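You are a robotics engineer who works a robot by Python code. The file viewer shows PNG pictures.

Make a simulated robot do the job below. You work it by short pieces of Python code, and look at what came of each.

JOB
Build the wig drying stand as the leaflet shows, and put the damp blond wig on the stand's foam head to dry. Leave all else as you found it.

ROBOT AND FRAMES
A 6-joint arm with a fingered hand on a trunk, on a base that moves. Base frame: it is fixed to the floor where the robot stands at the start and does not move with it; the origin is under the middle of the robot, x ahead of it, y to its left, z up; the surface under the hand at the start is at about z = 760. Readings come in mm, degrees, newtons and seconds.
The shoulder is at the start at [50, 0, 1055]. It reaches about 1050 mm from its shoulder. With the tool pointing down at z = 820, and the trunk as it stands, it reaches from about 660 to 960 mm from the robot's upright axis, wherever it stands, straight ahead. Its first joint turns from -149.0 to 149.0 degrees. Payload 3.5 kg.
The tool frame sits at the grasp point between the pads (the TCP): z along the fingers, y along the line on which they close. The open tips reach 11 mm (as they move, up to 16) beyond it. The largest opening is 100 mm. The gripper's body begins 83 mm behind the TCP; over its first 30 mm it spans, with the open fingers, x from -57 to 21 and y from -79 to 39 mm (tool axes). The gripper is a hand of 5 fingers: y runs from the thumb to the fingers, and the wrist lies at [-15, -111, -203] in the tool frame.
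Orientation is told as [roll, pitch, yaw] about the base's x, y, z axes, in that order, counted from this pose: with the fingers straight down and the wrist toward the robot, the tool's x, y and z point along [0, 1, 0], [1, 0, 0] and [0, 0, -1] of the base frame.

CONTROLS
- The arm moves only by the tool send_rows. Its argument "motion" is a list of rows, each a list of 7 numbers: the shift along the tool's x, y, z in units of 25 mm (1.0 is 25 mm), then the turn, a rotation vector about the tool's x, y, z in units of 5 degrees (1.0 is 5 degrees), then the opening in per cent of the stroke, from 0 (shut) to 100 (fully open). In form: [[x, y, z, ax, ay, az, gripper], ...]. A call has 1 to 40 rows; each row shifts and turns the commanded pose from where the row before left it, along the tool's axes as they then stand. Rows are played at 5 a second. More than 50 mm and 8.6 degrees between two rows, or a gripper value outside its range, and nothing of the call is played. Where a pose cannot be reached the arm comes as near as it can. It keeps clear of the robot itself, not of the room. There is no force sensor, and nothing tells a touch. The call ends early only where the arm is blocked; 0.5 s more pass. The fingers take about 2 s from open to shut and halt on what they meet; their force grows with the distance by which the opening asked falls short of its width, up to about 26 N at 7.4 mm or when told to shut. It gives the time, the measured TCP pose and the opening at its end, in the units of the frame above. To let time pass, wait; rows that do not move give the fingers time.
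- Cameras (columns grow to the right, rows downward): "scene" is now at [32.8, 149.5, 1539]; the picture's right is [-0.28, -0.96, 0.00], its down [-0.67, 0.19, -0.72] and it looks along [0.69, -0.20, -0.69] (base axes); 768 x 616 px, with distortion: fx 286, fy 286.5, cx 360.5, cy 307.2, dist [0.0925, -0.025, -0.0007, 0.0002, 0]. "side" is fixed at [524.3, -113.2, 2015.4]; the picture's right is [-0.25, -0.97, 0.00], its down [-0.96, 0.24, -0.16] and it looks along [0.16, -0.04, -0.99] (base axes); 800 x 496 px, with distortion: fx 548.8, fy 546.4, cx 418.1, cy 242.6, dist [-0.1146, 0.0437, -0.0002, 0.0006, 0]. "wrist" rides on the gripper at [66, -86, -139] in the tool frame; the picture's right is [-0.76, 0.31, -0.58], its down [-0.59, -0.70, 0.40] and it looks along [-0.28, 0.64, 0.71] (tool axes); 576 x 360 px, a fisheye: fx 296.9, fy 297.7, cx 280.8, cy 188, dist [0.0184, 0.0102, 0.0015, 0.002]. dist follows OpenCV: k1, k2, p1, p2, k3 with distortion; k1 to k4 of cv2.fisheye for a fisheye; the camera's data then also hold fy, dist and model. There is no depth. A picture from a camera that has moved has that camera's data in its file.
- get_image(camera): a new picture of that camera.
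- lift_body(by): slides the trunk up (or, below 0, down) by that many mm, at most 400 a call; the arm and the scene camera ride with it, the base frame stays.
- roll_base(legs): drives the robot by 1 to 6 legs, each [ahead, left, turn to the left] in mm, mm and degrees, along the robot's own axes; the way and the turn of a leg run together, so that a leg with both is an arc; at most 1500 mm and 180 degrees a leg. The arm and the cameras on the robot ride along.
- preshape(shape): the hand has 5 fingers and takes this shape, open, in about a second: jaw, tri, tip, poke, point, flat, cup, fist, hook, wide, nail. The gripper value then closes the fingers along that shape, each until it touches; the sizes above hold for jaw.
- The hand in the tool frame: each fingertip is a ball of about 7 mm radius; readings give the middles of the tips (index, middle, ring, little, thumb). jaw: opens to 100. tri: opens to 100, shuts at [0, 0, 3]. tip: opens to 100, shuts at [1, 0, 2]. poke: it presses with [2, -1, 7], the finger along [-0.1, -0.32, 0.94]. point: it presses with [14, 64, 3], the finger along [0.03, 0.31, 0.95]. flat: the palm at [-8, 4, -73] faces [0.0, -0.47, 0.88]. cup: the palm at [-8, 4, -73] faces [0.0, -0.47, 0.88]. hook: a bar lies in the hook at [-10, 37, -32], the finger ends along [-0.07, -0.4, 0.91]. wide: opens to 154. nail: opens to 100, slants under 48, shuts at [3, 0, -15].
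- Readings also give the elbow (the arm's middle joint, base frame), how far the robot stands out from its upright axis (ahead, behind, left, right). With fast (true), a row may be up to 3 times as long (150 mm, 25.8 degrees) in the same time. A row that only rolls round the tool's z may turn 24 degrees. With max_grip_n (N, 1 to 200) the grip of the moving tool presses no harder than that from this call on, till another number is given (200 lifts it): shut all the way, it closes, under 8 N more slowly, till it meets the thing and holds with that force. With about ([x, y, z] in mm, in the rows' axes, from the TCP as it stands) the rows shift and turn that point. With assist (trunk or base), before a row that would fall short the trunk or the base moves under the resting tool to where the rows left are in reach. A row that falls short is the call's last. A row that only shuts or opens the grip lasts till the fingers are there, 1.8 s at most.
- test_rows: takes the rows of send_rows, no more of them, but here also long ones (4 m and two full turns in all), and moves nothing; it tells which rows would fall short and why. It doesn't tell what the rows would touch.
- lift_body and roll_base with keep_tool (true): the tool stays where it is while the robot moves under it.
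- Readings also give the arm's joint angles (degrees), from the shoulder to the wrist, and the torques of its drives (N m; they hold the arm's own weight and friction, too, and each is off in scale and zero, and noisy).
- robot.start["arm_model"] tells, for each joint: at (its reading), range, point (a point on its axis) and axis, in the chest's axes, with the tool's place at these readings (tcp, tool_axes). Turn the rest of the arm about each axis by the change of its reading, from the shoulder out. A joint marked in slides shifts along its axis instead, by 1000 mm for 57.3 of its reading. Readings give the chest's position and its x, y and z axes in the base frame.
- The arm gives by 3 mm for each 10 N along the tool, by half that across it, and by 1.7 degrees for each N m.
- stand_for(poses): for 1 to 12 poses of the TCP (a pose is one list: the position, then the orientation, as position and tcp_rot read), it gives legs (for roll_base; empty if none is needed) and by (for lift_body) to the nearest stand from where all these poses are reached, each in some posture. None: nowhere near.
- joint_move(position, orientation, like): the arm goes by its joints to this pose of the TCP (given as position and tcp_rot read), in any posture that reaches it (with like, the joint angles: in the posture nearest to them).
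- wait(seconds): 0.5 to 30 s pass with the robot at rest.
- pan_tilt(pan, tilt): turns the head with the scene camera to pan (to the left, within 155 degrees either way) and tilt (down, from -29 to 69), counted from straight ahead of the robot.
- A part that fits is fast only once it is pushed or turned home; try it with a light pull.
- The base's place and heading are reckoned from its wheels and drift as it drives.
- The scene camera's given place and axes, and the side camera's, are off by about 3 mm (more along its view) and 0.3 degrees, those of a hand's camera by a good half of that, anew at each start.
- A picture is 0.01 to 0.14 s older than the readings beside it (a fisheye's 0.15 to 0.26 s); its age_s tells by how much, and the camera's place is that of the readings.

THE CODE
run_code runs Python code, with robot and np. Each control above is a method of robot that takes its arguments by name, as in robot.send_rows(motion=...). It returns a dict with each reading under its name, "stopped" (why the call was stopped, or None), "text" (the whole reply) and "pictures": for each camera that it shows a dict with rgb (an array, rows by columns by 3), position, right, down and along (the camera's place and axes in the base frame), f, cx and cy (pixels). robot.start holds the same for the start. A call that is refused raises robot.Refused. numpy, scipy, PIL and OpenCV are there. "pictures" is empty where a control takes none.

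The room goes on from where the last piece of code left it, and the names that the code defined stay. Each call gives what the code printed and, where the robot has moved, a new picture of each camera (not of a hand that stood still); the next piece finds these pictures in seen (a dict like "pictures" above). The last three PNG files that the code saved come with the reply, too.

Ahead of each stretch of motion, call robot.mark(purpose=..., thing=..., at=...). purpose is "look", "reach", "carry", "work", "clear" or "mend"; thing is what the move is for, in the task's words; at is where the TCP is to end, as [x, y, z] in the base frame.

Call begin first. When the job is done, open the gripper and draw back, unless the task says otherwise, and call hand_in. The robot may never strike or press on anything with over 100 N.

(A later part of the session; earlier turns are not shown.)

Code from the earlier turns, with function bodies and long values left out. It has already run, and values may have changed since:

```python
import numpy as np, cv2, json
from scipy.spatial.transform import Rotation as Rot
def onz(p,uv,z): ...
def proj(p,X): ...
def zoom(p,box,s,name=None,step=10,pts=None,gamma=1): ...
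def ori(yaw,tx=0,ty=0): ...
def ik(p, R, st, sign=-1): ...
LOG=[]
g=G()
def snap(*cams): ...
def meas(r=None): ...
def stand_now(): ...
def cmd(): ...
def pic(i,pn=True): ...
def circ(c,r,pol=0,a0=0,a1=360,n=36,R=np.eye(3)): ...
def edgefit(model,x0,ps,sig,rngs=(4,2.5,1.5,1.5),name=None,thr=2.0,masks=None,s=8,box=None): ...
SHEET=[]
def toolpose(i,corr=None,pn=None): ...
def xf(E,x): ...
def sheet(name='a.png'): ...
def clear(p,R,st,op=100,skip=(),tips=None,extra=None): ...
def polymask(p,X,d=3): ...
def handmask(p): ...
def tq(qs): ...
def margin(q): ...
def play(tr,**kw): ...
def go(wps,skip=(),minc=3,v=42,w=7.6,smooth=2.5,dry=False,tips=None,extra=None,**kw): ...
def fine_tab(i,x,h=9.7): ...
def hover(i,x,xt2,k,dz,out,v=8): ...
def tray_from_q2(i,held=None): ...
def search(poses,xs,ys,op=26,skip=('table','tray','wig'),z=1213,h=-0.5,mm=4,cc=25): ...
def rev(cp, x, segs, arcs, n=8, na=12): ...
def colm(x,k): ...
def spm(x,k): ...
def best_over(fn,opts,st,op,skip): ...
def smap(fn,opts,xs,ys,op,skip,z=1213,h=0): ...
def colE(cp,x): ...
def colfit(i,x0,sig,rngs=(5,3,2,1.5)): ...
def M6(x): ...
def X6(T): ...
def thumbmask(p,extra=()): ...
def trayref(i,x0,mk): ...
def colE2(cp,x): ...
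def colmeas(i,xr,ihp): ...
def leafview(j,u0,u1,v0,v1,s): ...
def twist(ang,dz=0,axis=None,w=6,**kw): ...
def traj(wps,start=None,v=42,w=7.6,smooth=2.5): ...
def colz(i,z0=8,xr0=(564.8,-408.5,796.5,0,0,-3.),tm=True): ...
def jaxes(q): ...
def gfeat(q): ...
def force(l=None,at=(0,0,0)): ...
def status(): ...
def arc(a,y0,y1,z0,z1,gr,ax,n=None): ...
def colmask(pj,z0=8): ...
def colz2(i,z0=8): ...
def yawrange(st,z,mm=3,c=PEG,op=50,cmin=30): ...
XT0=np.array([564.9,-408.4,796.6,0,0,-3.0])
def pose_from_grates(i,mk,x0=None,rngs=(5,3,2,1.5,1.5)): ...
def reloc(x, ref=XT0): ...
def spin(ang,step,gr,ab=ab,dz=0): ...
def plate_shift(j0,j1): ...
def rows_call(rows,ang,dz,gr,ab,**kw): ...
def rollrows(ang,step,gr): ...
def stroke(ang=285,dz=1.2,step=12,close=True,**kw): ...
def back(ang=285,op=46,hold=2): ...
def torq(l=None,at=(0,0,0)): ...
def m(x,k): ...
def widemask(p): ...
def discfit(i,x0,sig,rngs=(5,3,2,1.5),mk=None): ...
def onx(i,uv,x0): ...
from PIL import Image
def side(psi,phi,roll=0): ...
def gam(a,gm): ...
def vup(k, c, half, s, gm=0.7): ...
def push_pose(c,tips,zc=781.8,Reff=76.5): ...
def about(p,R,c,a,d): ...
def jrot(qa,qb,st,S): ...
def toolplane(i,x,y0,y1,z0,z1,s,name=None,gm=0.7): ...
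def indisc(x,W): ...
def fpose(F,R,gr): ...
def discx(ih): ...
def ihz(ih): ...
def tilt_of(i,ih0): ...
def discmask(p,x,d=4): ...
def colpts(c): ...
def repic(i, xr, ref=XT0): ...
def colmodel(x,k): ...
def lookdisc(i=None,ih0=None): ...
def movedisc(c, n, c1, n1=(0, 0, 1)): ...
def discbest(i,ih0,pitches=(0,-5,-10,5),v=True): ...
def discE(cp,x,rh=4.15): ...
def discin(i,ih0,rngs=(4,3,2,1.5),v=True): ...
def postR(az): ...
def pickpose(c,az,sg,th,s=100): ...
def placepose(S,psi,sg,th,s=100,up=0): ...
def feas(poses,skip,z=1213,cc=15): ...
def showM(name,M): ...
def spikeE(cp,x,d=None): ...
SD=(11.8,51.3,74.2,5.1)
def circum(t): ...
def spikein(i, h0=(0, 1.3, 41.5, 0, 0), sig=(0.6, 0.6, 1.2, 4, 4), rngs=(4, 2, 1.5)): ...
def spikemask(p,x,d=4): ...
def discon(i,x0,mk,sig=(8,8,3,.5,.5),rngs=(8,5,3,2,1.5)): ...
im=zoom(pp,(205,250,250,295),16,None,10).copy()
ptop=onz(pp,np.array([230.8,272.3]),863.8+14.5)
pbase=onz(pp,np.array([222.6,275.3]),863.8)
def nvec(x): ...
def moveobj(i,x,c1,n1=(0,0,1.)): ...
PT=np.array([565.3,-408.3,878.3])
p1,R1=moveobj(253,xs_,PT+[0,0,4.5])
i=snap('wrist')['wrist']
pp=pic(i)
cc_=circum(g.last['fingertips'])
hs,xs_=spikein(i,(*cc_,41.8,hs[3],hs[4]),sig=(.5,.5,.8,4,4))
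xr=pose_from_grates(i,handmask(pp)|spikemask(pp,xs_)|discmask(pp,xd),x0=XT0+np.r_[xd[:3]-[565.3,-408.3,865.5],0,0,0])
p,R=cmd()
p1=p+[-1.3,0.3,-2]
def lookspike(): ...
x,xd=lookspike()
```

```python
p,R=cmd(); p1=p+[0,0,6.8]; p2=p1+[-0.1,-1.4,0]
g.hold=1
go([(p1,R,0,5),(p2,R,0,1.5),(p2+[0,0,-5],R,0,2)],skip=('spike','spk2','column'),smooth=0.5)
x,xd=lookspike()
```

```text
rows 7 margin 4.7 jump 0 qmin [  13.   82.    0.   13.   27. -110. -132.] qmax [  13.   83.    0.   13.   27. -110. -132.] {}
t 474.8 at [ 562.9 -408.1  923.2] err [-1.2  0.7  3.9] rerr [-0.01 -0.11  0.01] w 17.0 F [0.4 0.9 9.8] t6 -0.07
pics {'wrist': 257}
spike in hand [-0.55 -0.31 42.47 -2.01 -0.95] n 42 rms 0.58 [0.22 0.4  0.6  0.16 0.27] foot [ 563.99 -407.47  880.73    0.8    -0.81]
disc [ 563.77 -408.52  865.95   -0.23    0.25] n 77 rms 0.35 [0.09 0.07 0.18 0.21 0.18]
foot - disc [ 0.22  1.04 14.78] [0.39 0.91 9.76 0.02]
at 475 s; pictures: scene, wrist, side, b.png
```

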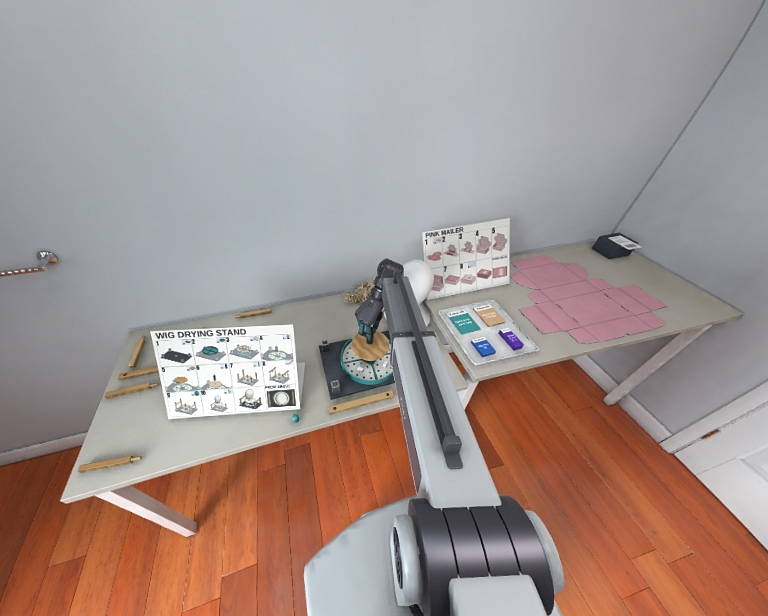

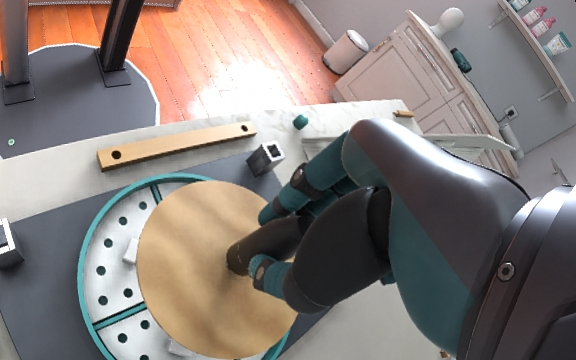

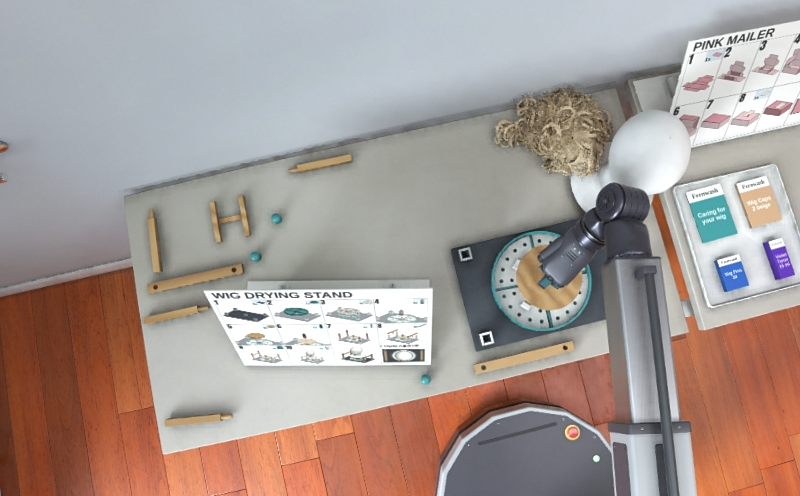

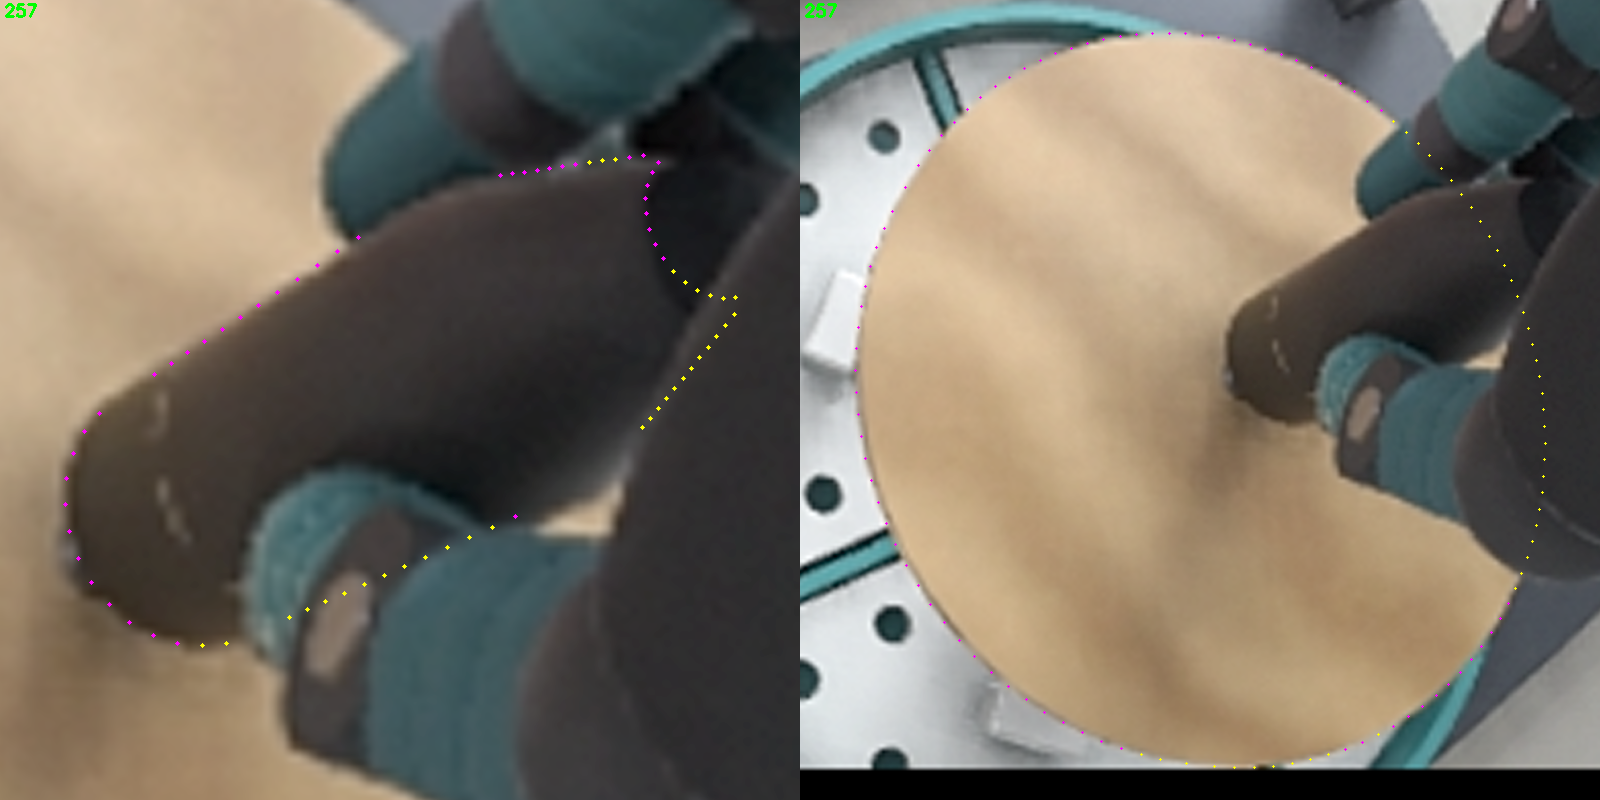

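```python
for k,l in enumerate(LOG):
    if 262<l['time_s']<325:
        print(k,round(l['time_s'],1),l['position'],l['tcp_rot'],l['gripper_width'],force(l)[0])
import glob
fs=sorted(glob.glob('/workdir/runs/start0/*'))+sorted(glob.glob('/workdir/*')); print(fs[:30])
```

```text
108 269.9 [568.1, -404.1, 851.8] [-0.1, -0.2, 103.8] 39.3 [-0.1  0.  -0.4]
109 270.6 [567.5, -405.2, 850.3] [0.0, -0.2, 103.8] 33.1 [-0.9  1.1 -1.4]
110 271.7 [567.7, -405.0, 850.7] [0.0, -0.2, 103.8] 22.2 [-1.   1.8 -0.4]
111 272.4 [567.4, -405.1, 850.0] [-0.1, -0.3, 103.8] 22.9 [-1.2  2.   6.2]
112 278.8 [568.3, -401.9, 850.2] [0.2, -0.2, 178.7] 19.3 [-2.7  5.3  3.9]
113 280.5 [568.0, -403.3, 848.1] [0.1, -0.1, 178.7] 49.6 [-0.1 -0.1  0.2]
114 285.3 [568.6, -403.9, 847.8] [-0.1, -0.1, 103.6] 49.2 [ 0.  -0.3  0.4]
115 293.1 [567.5, -400.0, 845.6] [-0.1, -0.2, 178.3] 19.1 [-0.3  8.7 -0.2]
116 298.2 [566.5, -404.4, 845.8] [-0.1, 0.1, 103.5] 47.7 [ 0.4 -0.5 -0.1]
117 305.2 [566.8, -402.3, 844.1] [0.3, 0.2, 178.3] 15.4 [-4.8  4.2  0.3]
118 310.5 [567.2, -404.0, 845.4] [0.1, 0.0, 103.3] 47.9 [ 0.2 -0.1 -0.1]
119 317.8 [568.4, -399.9, 844.3] [-0.1, -0.1, 178.2] 18.8 [-1.8  8.2  0.8]
120 323.2 [567.8, -404.8, 843.5] [-0.2, -0.1, 103.3] 48.1 [ 0.4 -0.3 -0.2]
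121 324.4 [567.6, -403.1, 842.7] [-0.1, -0.1, 103.3] 39.6 [ 0.1 -0.1  0. ]
['/workdir/runs/start0/a.png', '/workdir/runs/start0/b.png', '/workdir/runs/start0/c.png', '/workdir/runs/start0/now.json', '/workdir/runs/start0/pics', '/workdir/runs/start0/printed.txt', '/workdir/runs/start0/scene.png', '/workdir/runs/start0/side.png', '/workdir/runs/start0/wrist.png', '/workdir/pics', '/workdir/runs']
at 475 s; pictures: none, as the robot has not moved
```

```python
for k,l in enumerate(LOG):
    if 238<l['time_s']<270:
        print(k,round(l['time_s'],1),l['position'],l['tcp_rot'],l['gripper_width'],force(l)[0])
# the spike's foot ring against the pin's visible foot, in the four pictures
ims=[]
for k in (253,255,256,257): ims.append(zoom(pic(k),(212,238,256,284),9,None,10,gamma=0.6))
Image.fromarray(np.hstack(ims)).save('a.png')
```

```text
95 238.2 [929.4, -177.7, 807.7] [-0.1, -0.3, 25.8] 23.1 [-0.1  0.1 -0.4]
96 242.0 [568.0, -408.7, 874.5] [0.1, 0.1, 103.3] 17.2 [ 0.2  0.6 -1.3]
97 243.2 [570.0, -409.2, 862.3] [0.1, 0.1, 103.3] 17.2 [-0.   0.3 -1.5]
98 244.4 [569.4, -407.8, 854.0] [0.1, 0.1, 103.2] 17.1 [ 0.4 -0.1  3.6]
99 245.4 [568.1, -407.6, 852.7] [0.0, 0.0, 103.2] 17.7 [ 3.9  1.6 19. ]
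100 246.7 [568.5, -407.8, 852.3] [0.2, 0.1, 81.9] 19.7 [ 0.6  0.7 16.9]
101 248.0 [569.4, -407.5, 851.7] [0.1, 0.2, 81.9] 20.6 [ 1.2 -0.5 32.7]
102 249.3 [569.7, -409.0, 853.0] [0.1, 0.3, 81.8] 19.4 [ 1.5 -0.  -6.6]
103 251.9 [567.4, -408.9, 853.2] [0.1, 0.2, 81.8] 42.3 [ 0.   0.1 -0.7]
104 254.2 [567.8, -406.1, 853.5] [0.0, 0.0, 141.0] 42.3 [ 0.  -0.4  0.4]
105 255.9 [568.6, -406.0, 854.2] [0.0, -0.1, 140.9] 21.5 [-0.8  2.7 -1.5]
106 258.7 [569.2, -409.3, 851.4] [0.2, 0.0, 81.5] 20.2 [ 3.  -2.1 10.4]
107 261.7 [566.4, -407.9, 895.3] [0.0, 0.1, 101.0] 65.0 [ 0.3 -0.3 -0.1]
108 269.9 [568.1, -404.1, 851.8] [-0.1, -0.2, 103.8] 39.3 [-0.1  0.  -0.4]
at 475 s; pictures: a.png
```

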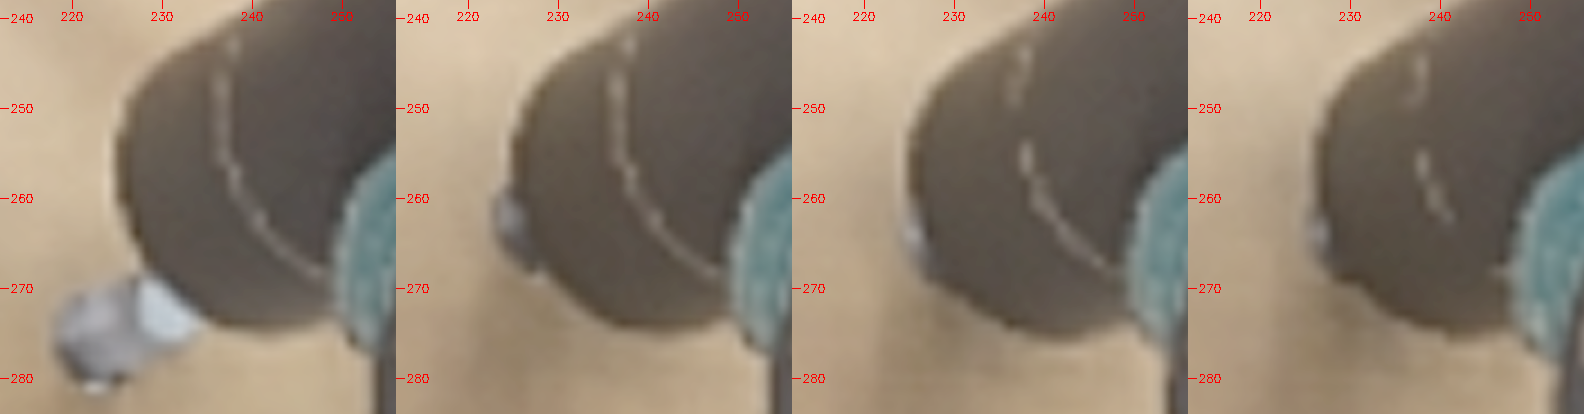

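```python
ims=[]
for k,xr_ in ((246,[568.86,-411.16,798.21,0.24,-0.2,-3.05]),(245,[567.2,-410.4,795.6,0.4,-0.4,-2.9]),(199,None),(253,XT0)):
    if xr_ is None: xr_=pose_from_grates(k,colmask(pic(k)))
    q,A=repic(k,np.array(xr_) if k!=253 else np.r_[XT0[:2],794.82,0.09,0.08,-3]); c=np.array([565.3,-408.5,872.])
    v=c-q['position']; v[2]=0; v/=np.linalg.norm(v); r=np.cross(v,[0,0,1]); s=16
    a=np.arange(-12,12,1/s); z=np.arange(895,855,-1/s); A_,Z=np.meshgrid(a,z); X=np.c_[c[0]+A_.ravel()*r[0],c[1]+A_.ravel()*r[1],Z.ravel()]
    uv=proj(q,X).reshape(A_.shape+(2,)).astype(np.float32); im=cv2.remap(q['rgb'],uv[...,0],uv[...,1],cv2.INTER_CUBIC).copy()
    for zz in range(855,896,5): cv2.line(im,(0,int((895-zz)*s)),(40,int((895-zz)*s)),(255,0,0),1); cv2.putText(im,str(zz),(42,int((895-zz)*s)+4),0,.5,(255,0,0),1)
    cv2.line(im,(12*s,0),(12*s,30),(255,0,0),1); ims.append(im); print(k,np.degrees(np.arctan2(q['position'][2]-872,np.hypot(*(q['position']-c)[:2]))))
Image.fromarray(np.hstack(ims)).save('a.png')
```

```text
246 20.371193489919996
245 23.854915380498237
199 45.744861567059985
253 62.723761954827324
at 475 s; pictures: a.png
```

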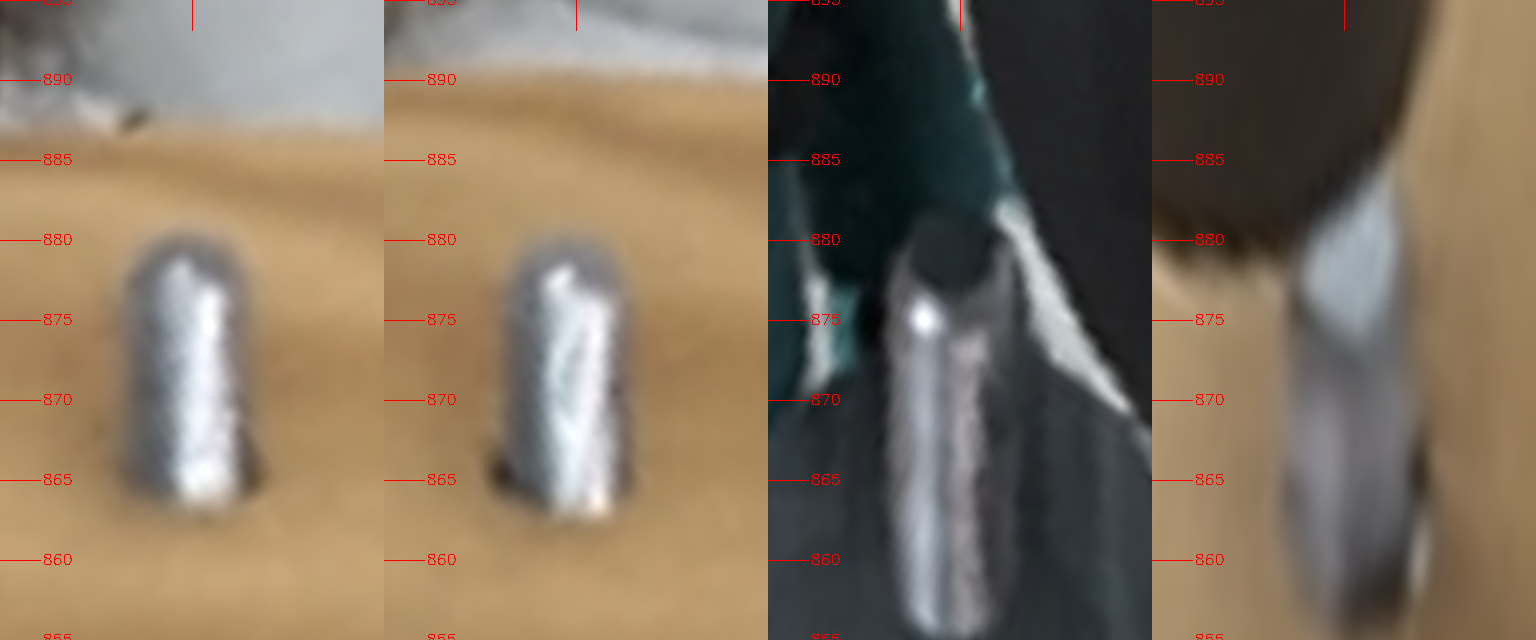

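```python
p,R=cmd(); g.hold=2
go([(p+[0,0,6.5],R,0,4)],skip=('spike','spk2','column'),smooth=0.5)
def lookspike(zf=43.4):
    i=snap('wrist')['wrist']; pp=pic(i); SHEET.clear(); cc_=circum(g.last['fingertips']); h,x=spikein(i,(*cc_,zf,g.hs[3],g.hs[4]),sig=(.5,.5,.05,4,4)); g.hs=h
    xd=discon(i,g.xd,handmask(pp)|spikemask(pp,x),rngs=(5,3,2,1.5),sig=(4,4,3,.3,.3)); g.xd=xd; sheet('b.png')
    xr=pose_from_grates(i,handmask(pp)|spikemask(pp,x)|discmask(pp,xd),x0=XT0+np.r_[xd[:3]-[565.3,-408.3,865.5],0,0,0]); pin=xr[:3]+np.array([565.6,-408.5,879.5])-XT0[:3]
    print('tips',cc_.round(2),'foot - disc',(x[:3]-xd[:3]).round(2),'foot - pin(tray)',(x[:3]-pin).round(2),torq()); g.i=i; return x,xd,pin
x,xd,pin=lookspike()
```

```text
rows 5 margin 4.6 jump 0 qmin [  13.   83.    0.   13.   27. -110. -132.] qmax [  13.   83.    0.   13.   27. -110. -132.] {}
t 475.9 at [ 562.8 -409.4  926.9] err [-1.2 -0.6  1.1] rerr [-0.06 -0.03  0.01] w 17.0 F [ 0.4 -0.2 -0. ] t6 0.0
pics {'wrist': 258}
spike in hand [ 0.66  0.75 43.4  -2.42  0.25] n 44 rms 0.58 [0.07 0.09 0.05 0.13 0.16] foot [ 562.12 -407.67  883.56    1.98   -0.44]
disc [ 561.78 -408.15  866.26   -0.18    0.2 ] n 80 rms 0.40 [0.09 0.08 0.18 0.2  0.19]
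tips [-0.73  0.18] foot - disc [ 0.34  0.49 17.3 ] foot - pin(tray) [0.29 0.02 3.36] [ 0.4  -0.15 -0.02 -0.01]
at 476 s; pictures: scene, wrist, side, b.png
```

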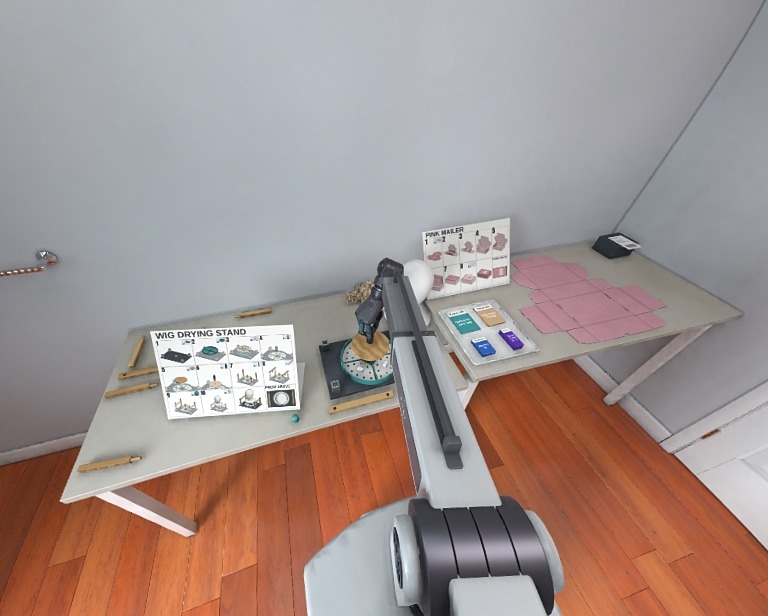

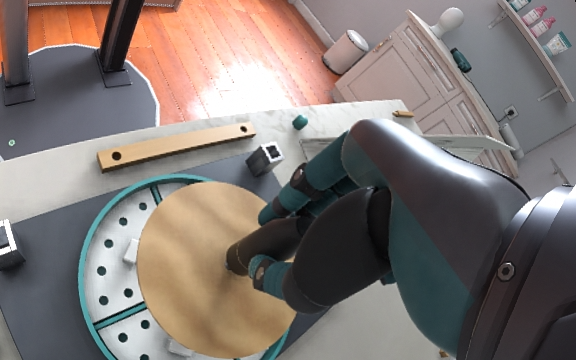

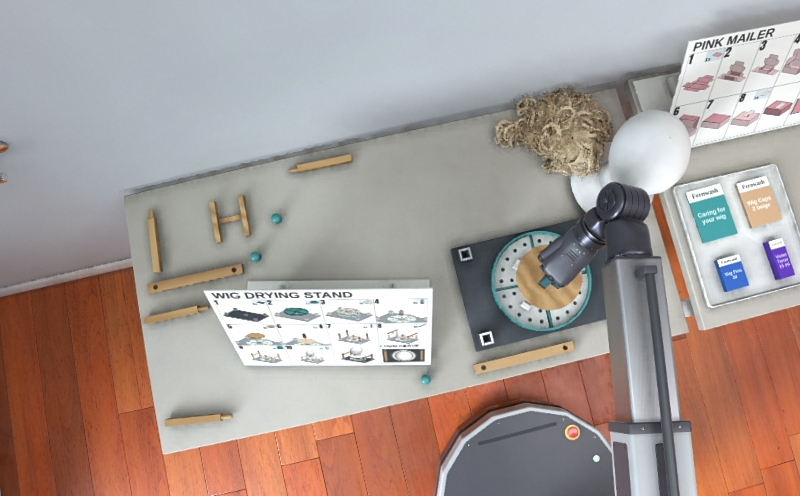

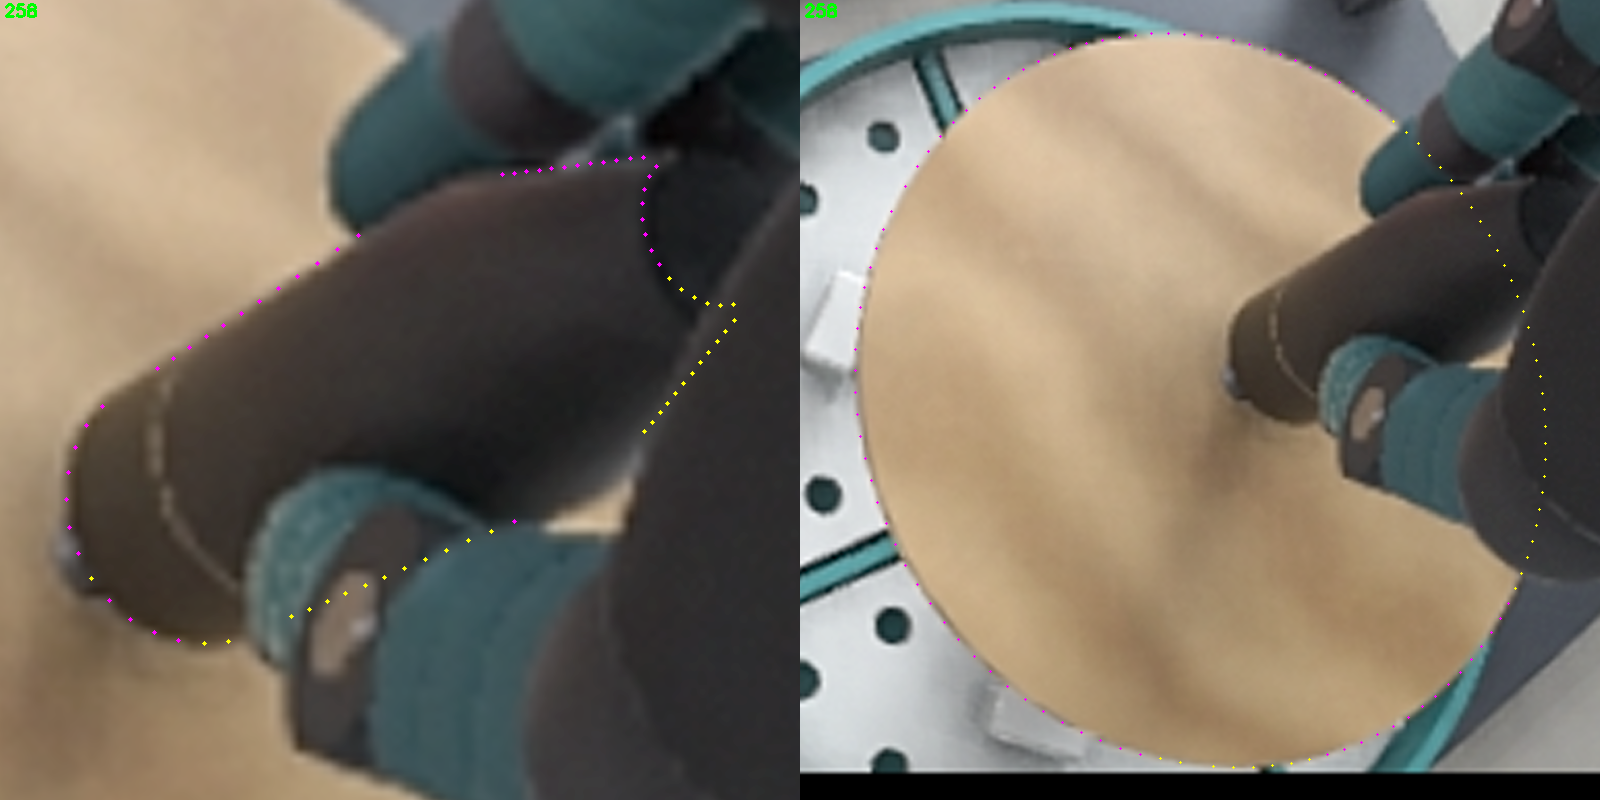

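```python
p1,R1=moveobj(g.i,x,np.r_[xd[0]+0.05,xd[1]-0.55,x[2]-0.8]); print(margin(ik(p1,R1,stand_now())[0]))
g.hold=1
go([(p1,R1,0,1.0),(p1+[0,0,-5.0],R1,0,1.7)],skip=('spike','spk2','column'),smooth=0.5,w=1.2)
x,xd,pin=lookspike()
```

```text
4.783455691173245
rows 7 margin 4.6 jump 1 qmin [  12.   83.    0.   13.   25. -110. -131.] qmax [  13.   83.    0.   13.   27. -110. -131.] {}
t 477.4 at [ 562.7 -407.4  922. ] err [-1.4  1.   2. ] rerr [ 0.17  0.09 -0.07] w 16.5 F [ 0.3 -0.1 -0.2] t6 0.01
pics {'wrist': 259}
spike in hand [ 0.29 -1.66 43.4  -1.85 -0.56] n 42 rms 0.55 [0.09 0.12 0.05 0.15 0.2 ] foot [ 563.09 -409.54  878.61   -0.77    0.17]
disc [ 563.84 -408.7   865.35   -0.1     0.19] n 79 rms 0.28 [0.08 0.07 0.17 0.21 0.19]
tips [-1.36  0.68] foot - disc [-0.75 -0.84 13.26] foot - pin(tray) [-0.78 -1.13 -0.77] [ 0.31 -0.05 -0.16 -0.01]
at 477 s; pictures: scene, wrist, side, b.png
```

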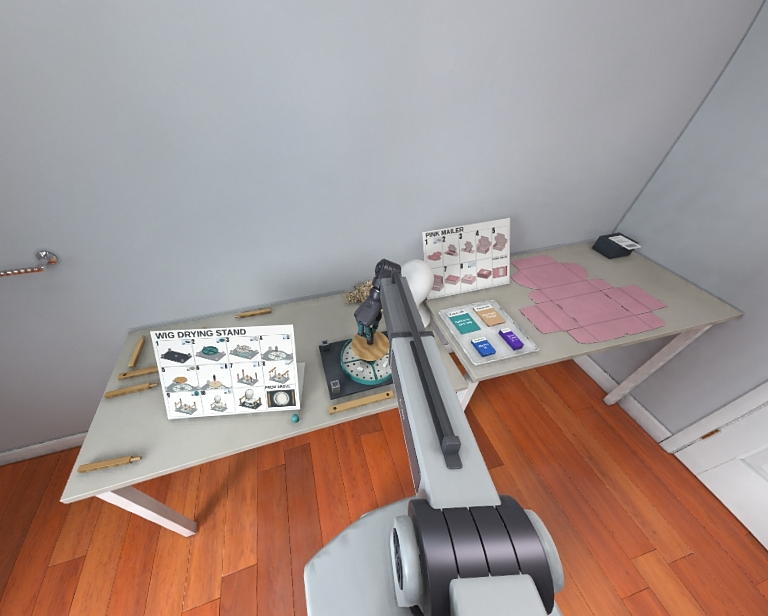

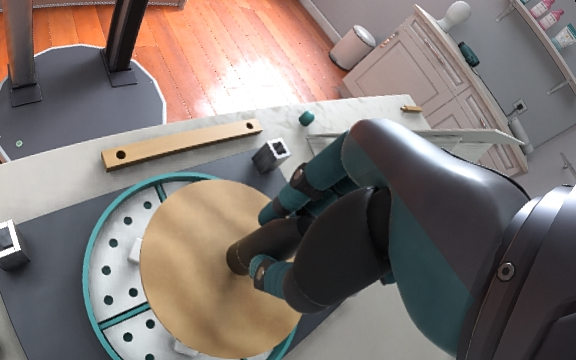

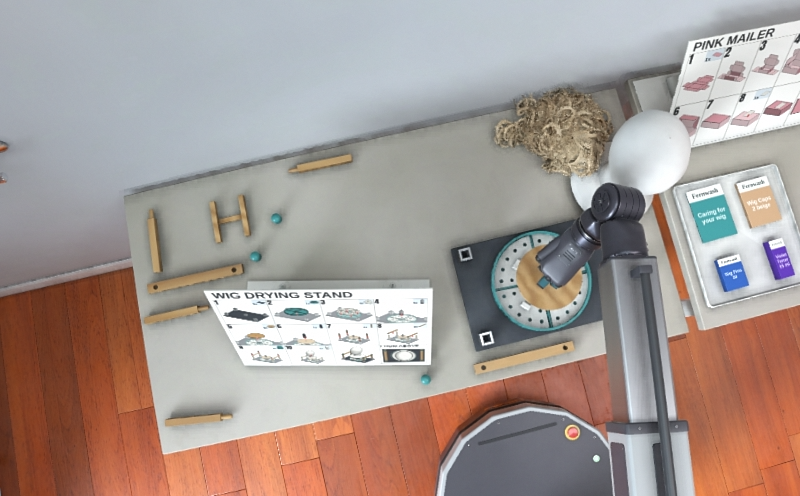

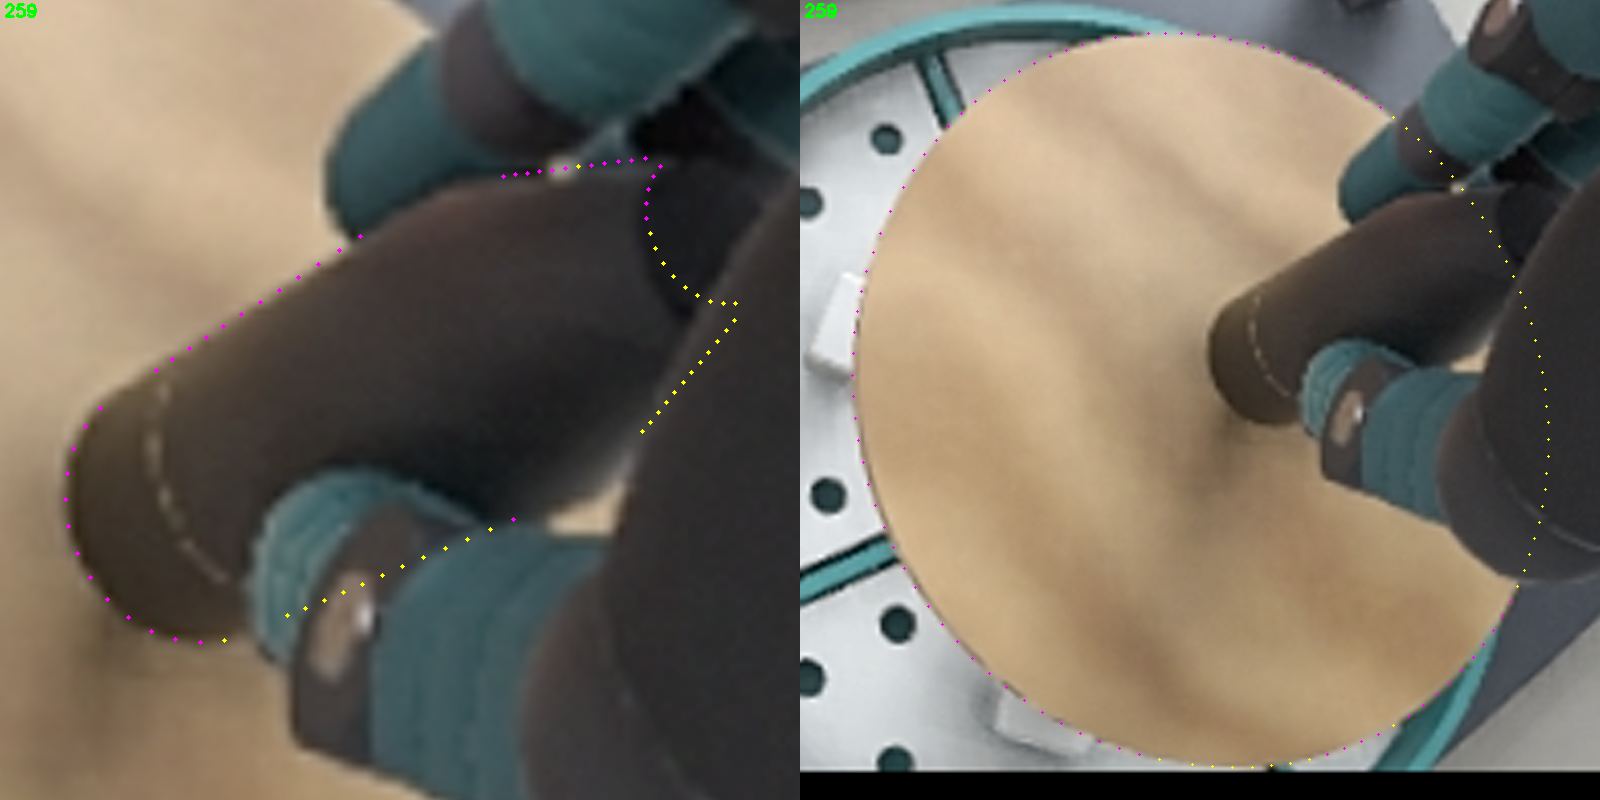

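```python
p,R=cmd()
go([(p+[0,0,-6.0],R,0,2.2)],skip=('spike','spk2','column'),smooth=0.5)
x,xd,pin=lookspike()
```

```text
rows 5 margin 5.2 jump 0 qmin [  12.   82.    0.   13.   25. -110. -131.] qmax [  12.   83.    0.   13.   25. -109. -131.] {}
t 478.5 at [ 562.9 -408.7  915.2] err [-1.3 -0.3  1.2] rerr [ 0.17  0.09 -0.07] w 16.7 F [-1.2 -0.6  2. ] t6 -0.04
pics {'wrist': 260}
spike in hand [-1.53  0.32 43.4  -2.57 -1.08] n 44 rms 0.60 [0.07 0.1  0.05 0.13 0.18] foot [ 564.38 -408.24  871.75   -0.82   -0.71]
disc [ 564.65 -408.04  866.6    -0.24    0.12] n 77 rms 0.32 [0.09 0.07 0.17 0.22 0.19]
tips [-1.36  0.68] foot - disc [-0.27 -0.2   5.15] foot - pin(tray) [-0.34 -0.4  -8.69] [-1.21 -0.61  2.03  0.03]
at 479 s; pictures: scene, wrist, side, b.png
```

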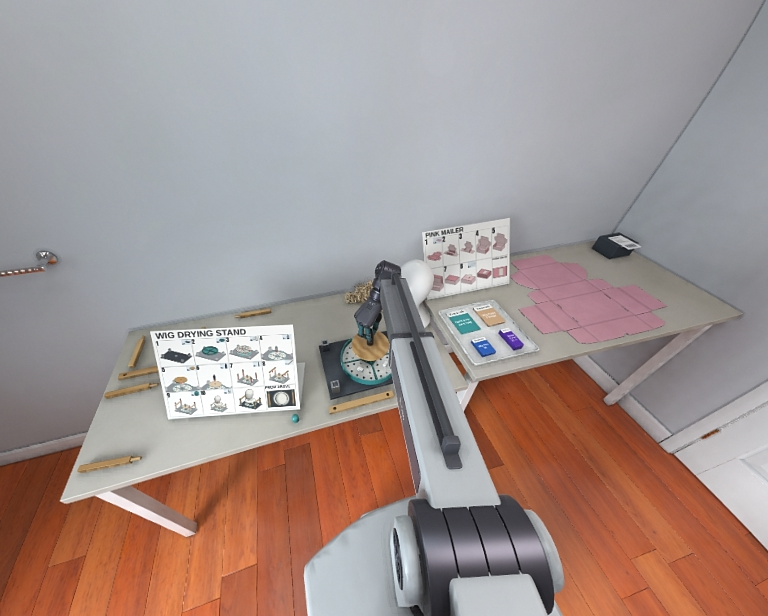

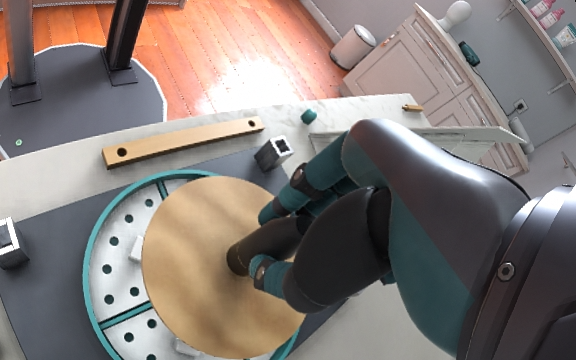

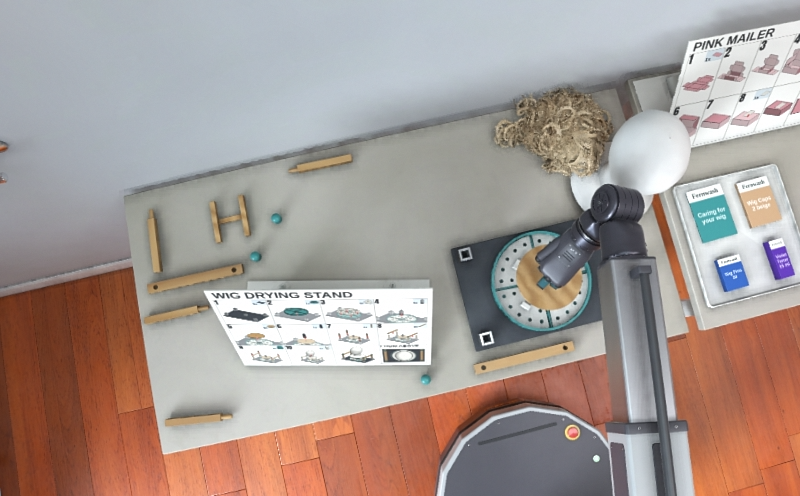

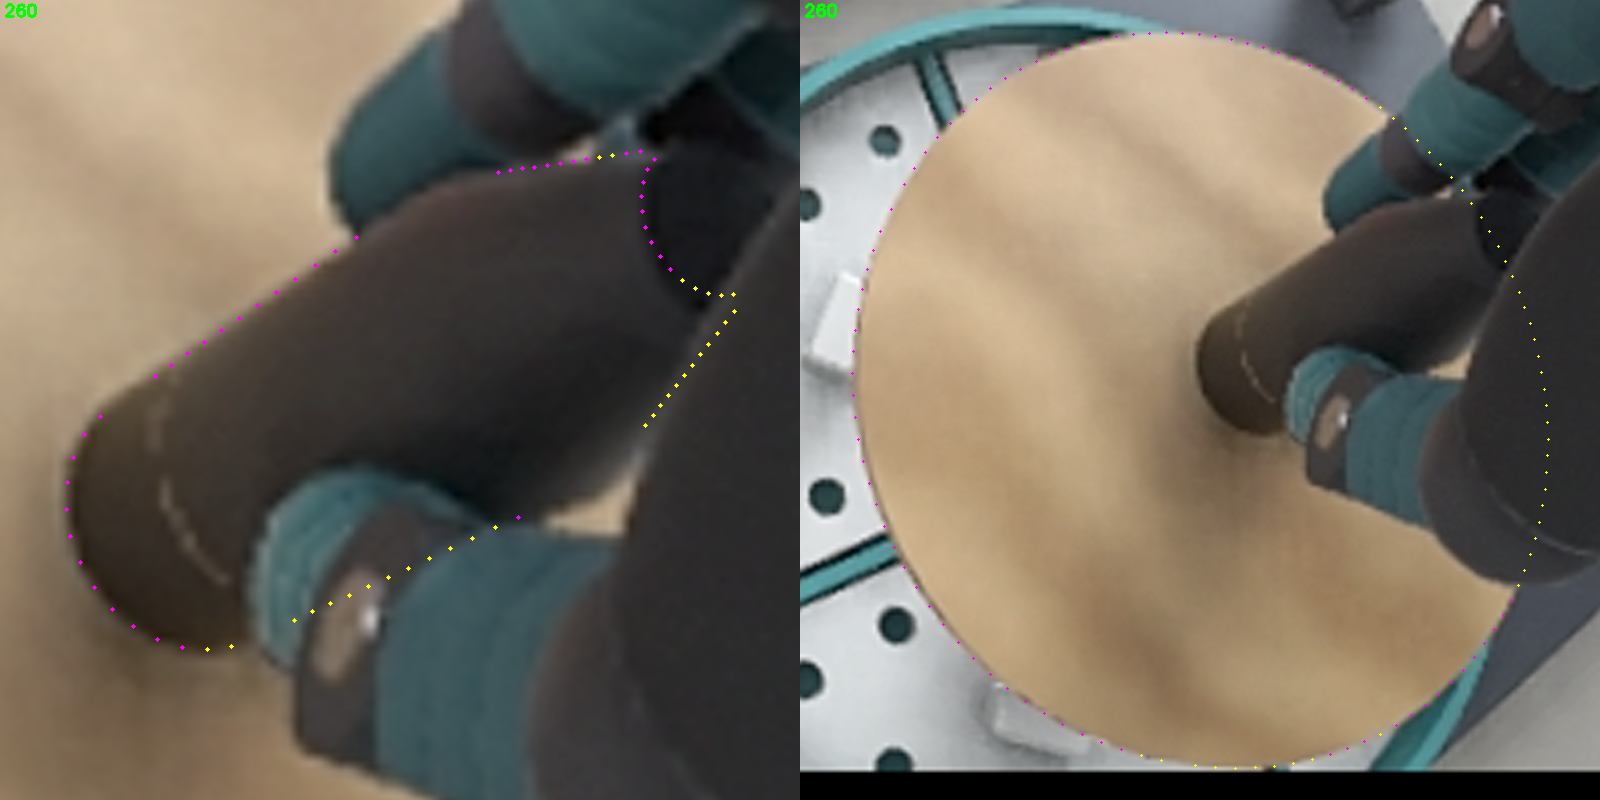

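```python
ab=np.array([-0.6,1.0,3.]); p,R=cmd(); T,Rm=meas(); yaw=np.degrees(np.arctan2(R[1,1],R[0,1])); print(yaw)
Rv=ori(yaw); a=p+R@ab+[-0.5,-0.2,-1.8]
robot.mark(purpose='work',thing='black spike, screw it onto the pin',at=[565,-408,909])
g.hold=0
go([(a-Rv@ab,Rv,0,2)],skip=('spike','spk2','column'),smooth=0.5,w=2,max_grip_n=200)
g.hold=1
for y in (yaw,60,0,-60,-100,-140,-145): print(round(y),round(margin(ik(a-ori(y)@ab,ori(y),stand_now())[0]),1),{k:round(v) for k,v in clear(a-ori(y)@ab,ori(y),stand_now(),40,('spike','spk2')).items() if v<60})
stroke(yaw+140,dz=0.6,step=12,close=False); print(torq())
i=snap('wrist')['wrist']
```

```text
121.88935277331755
rows 2 margin 6.2 jump 1 qmin [  12.   82.    0.   13.   26. -109. -133.] qmax [  13.   82.    0.   13.   27. -108. -132.] {}
t 479.3 at [ 562.4 -409.1  914.9] err [-1.2 -0.4  2.7] rerr [-0.17 -0.11 -0.07] w 15.1 F [-1.7 -0.3  5.1] t6 -0.13
122 6.8 {'column': 30}
60 13.5 {'column': 30}
0 12.3 {'column': 29}
-60 24.1 {'column': 29}
-100 24.1 {'column': 29}
-140 4.5 {'column': 30}
-145 2.8 {'column': 30}
t 484.4 at [ 561.9 -406.7  914.8] err [-2.8  0.6  3.2] rerr [-0.17 -0.27  0.12] w 14.2 F [ 1.3 -1.2  6.8] t6 -0.1
[ 1.29 -1.29  6.8   0.03]
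pics {'wrist': 261}
at 484 s; pictures: scene, wrist, side
```

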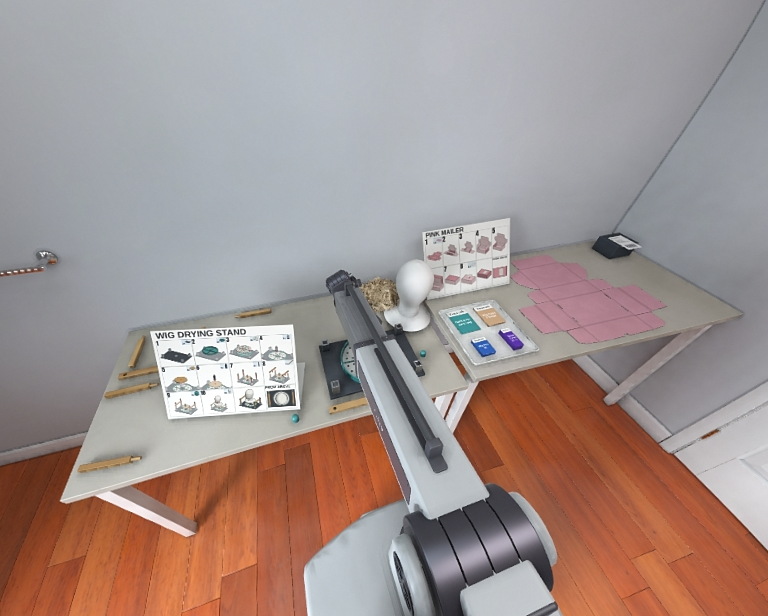

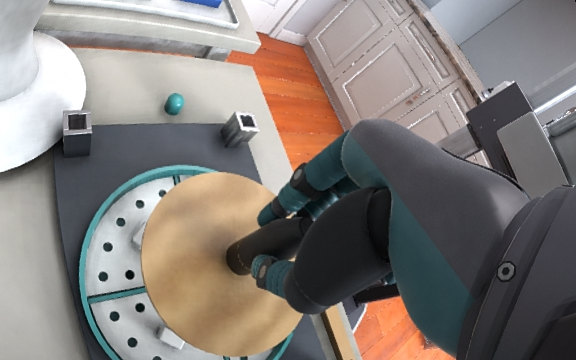

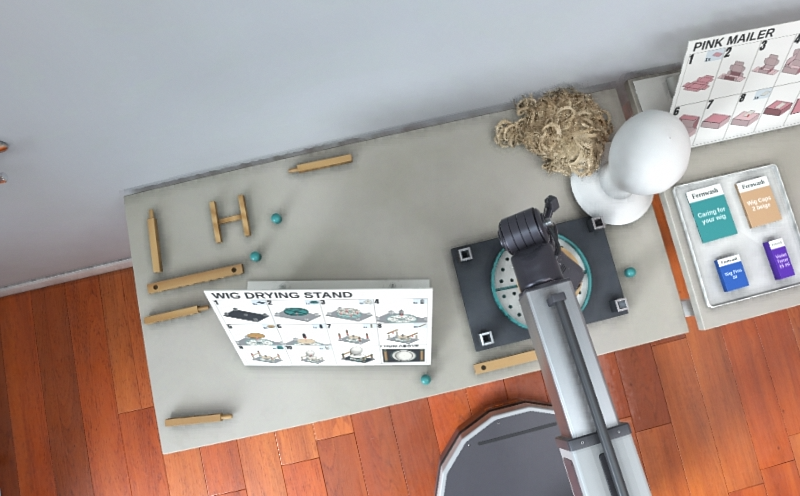

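```python
def spikez(i,z0=5,show=False):
    pp=pic(i); T,R=toolpose(i); c0=np.r_[(T+R@ab)[:2],865.5]; sm=spikemask(pp,np.r_[c0+[0,0,z0],0,0],6)
    xd=edgefit(lambda x,k:discE(pp['position'],x),np.r_[c0,0,0],[pp],(4,4,3,.3,.3),rngs=(7,5,3,2,1.5),box=800,masks=[handmask(pp)|sm])
    xr=pose_from_grates(i,handmask(pp)|sm|discmask(pp,xd),x0=XT0+np.r_[xd[:3]-[565.3,-408.3,865.5],0,0,0]); q,A=repic(i,xr); dc=(A@np.r_[xd[:3],1])[:3]
    B=np.array([565.4,-408.5,865.5]); v=q['position']-B; n=np.array([-v[1],v[0],0])/np.hypot(*v[:2]); out=[]
    for h,rr,pol in ((0,11.6,-1),(74.2,5.1,-1)):
        x=edgefit(lambda x,k:rev(q['position'],np.r_[B+n*x[0]+[0,0,x[1]],0,0],[],[(h,rr,'near',pol,60)],na=30),[0,z0],[q],[2,5],rngs=(4,2.5,1.5),masks=[thumbmask(pp)],thr=1.0); out+=list(x)
    if show: Image.fromarray(np.hstack([cv2.resize(s_,(400,400)) for s_ in SHEET[-4:]])).save('b.png')
    SHEET.clear(); print(i,'disc',dc.round(2),'foot side,z; top side,z',np.round(out,2),'tcp z',round((A@np.r_[T,1])[2],1)); return out
spikez(260); spikez(261,show=True)
```

```text
260 disc [ 565.48 -408.69  865.65] foot side,z; top side,z [-0.08  4.17 -0.51  5.56] tcp z 914.3
261 disc [ 564.73 -409.19  865.64] foot side,z; top side,z [ 0.14  4.11 -0.45  4.62] tcp z 914.5
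at 484 s; pictures: b.png
```

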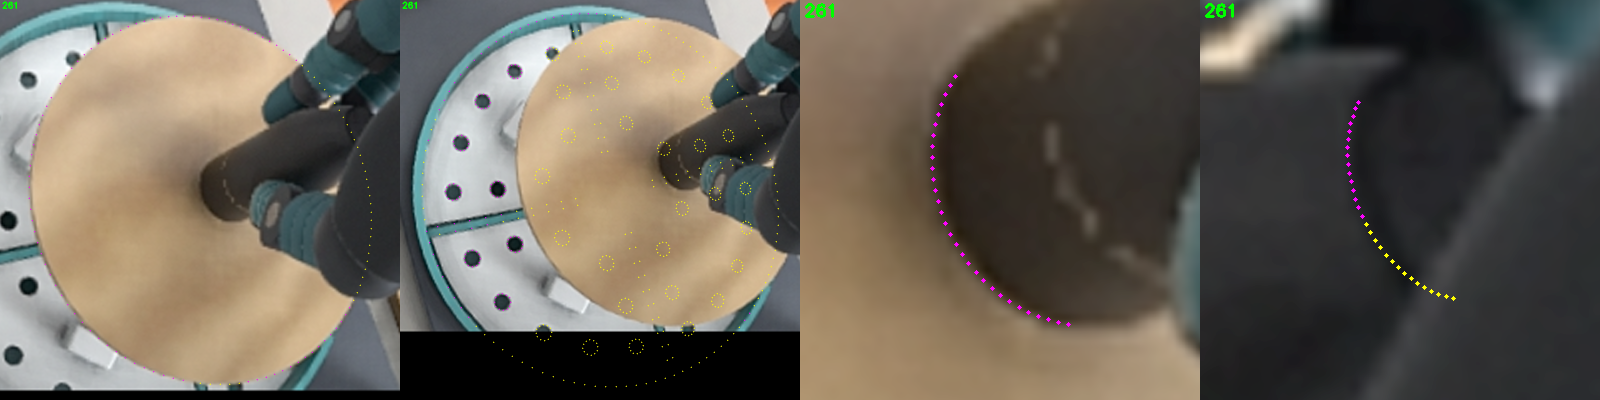

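```python
back(264,op=42,hold=2); i=snap('wrist')['wrist']; spikez(i,show=True); print(g.last['fingertips'])
```

```text
t 489.2 at [ 563.  -410.   912.9] err [-0.5 -1.4  1.3] rerr [-0.08 -0.42  0.22] w 42.8 F [ 0.6 -0.5  0.4] t6 0.02
pics {'wrist': 262}
262 disc [ 565.23 -408.96  865.75] foot side,z; top side,z [-0.37  2.88 -1.01  4.21] tcp z 913.4
[[9.3, 28.3, 4.1], [-10.3, 28.7, 3.6], [-23.7, -17.1, -40.6], [-32.2, -15.7, -49.3], [0.0, -28.9, 3.4]]
at 489 s; pictures: scene, wrist, side, b.png
```

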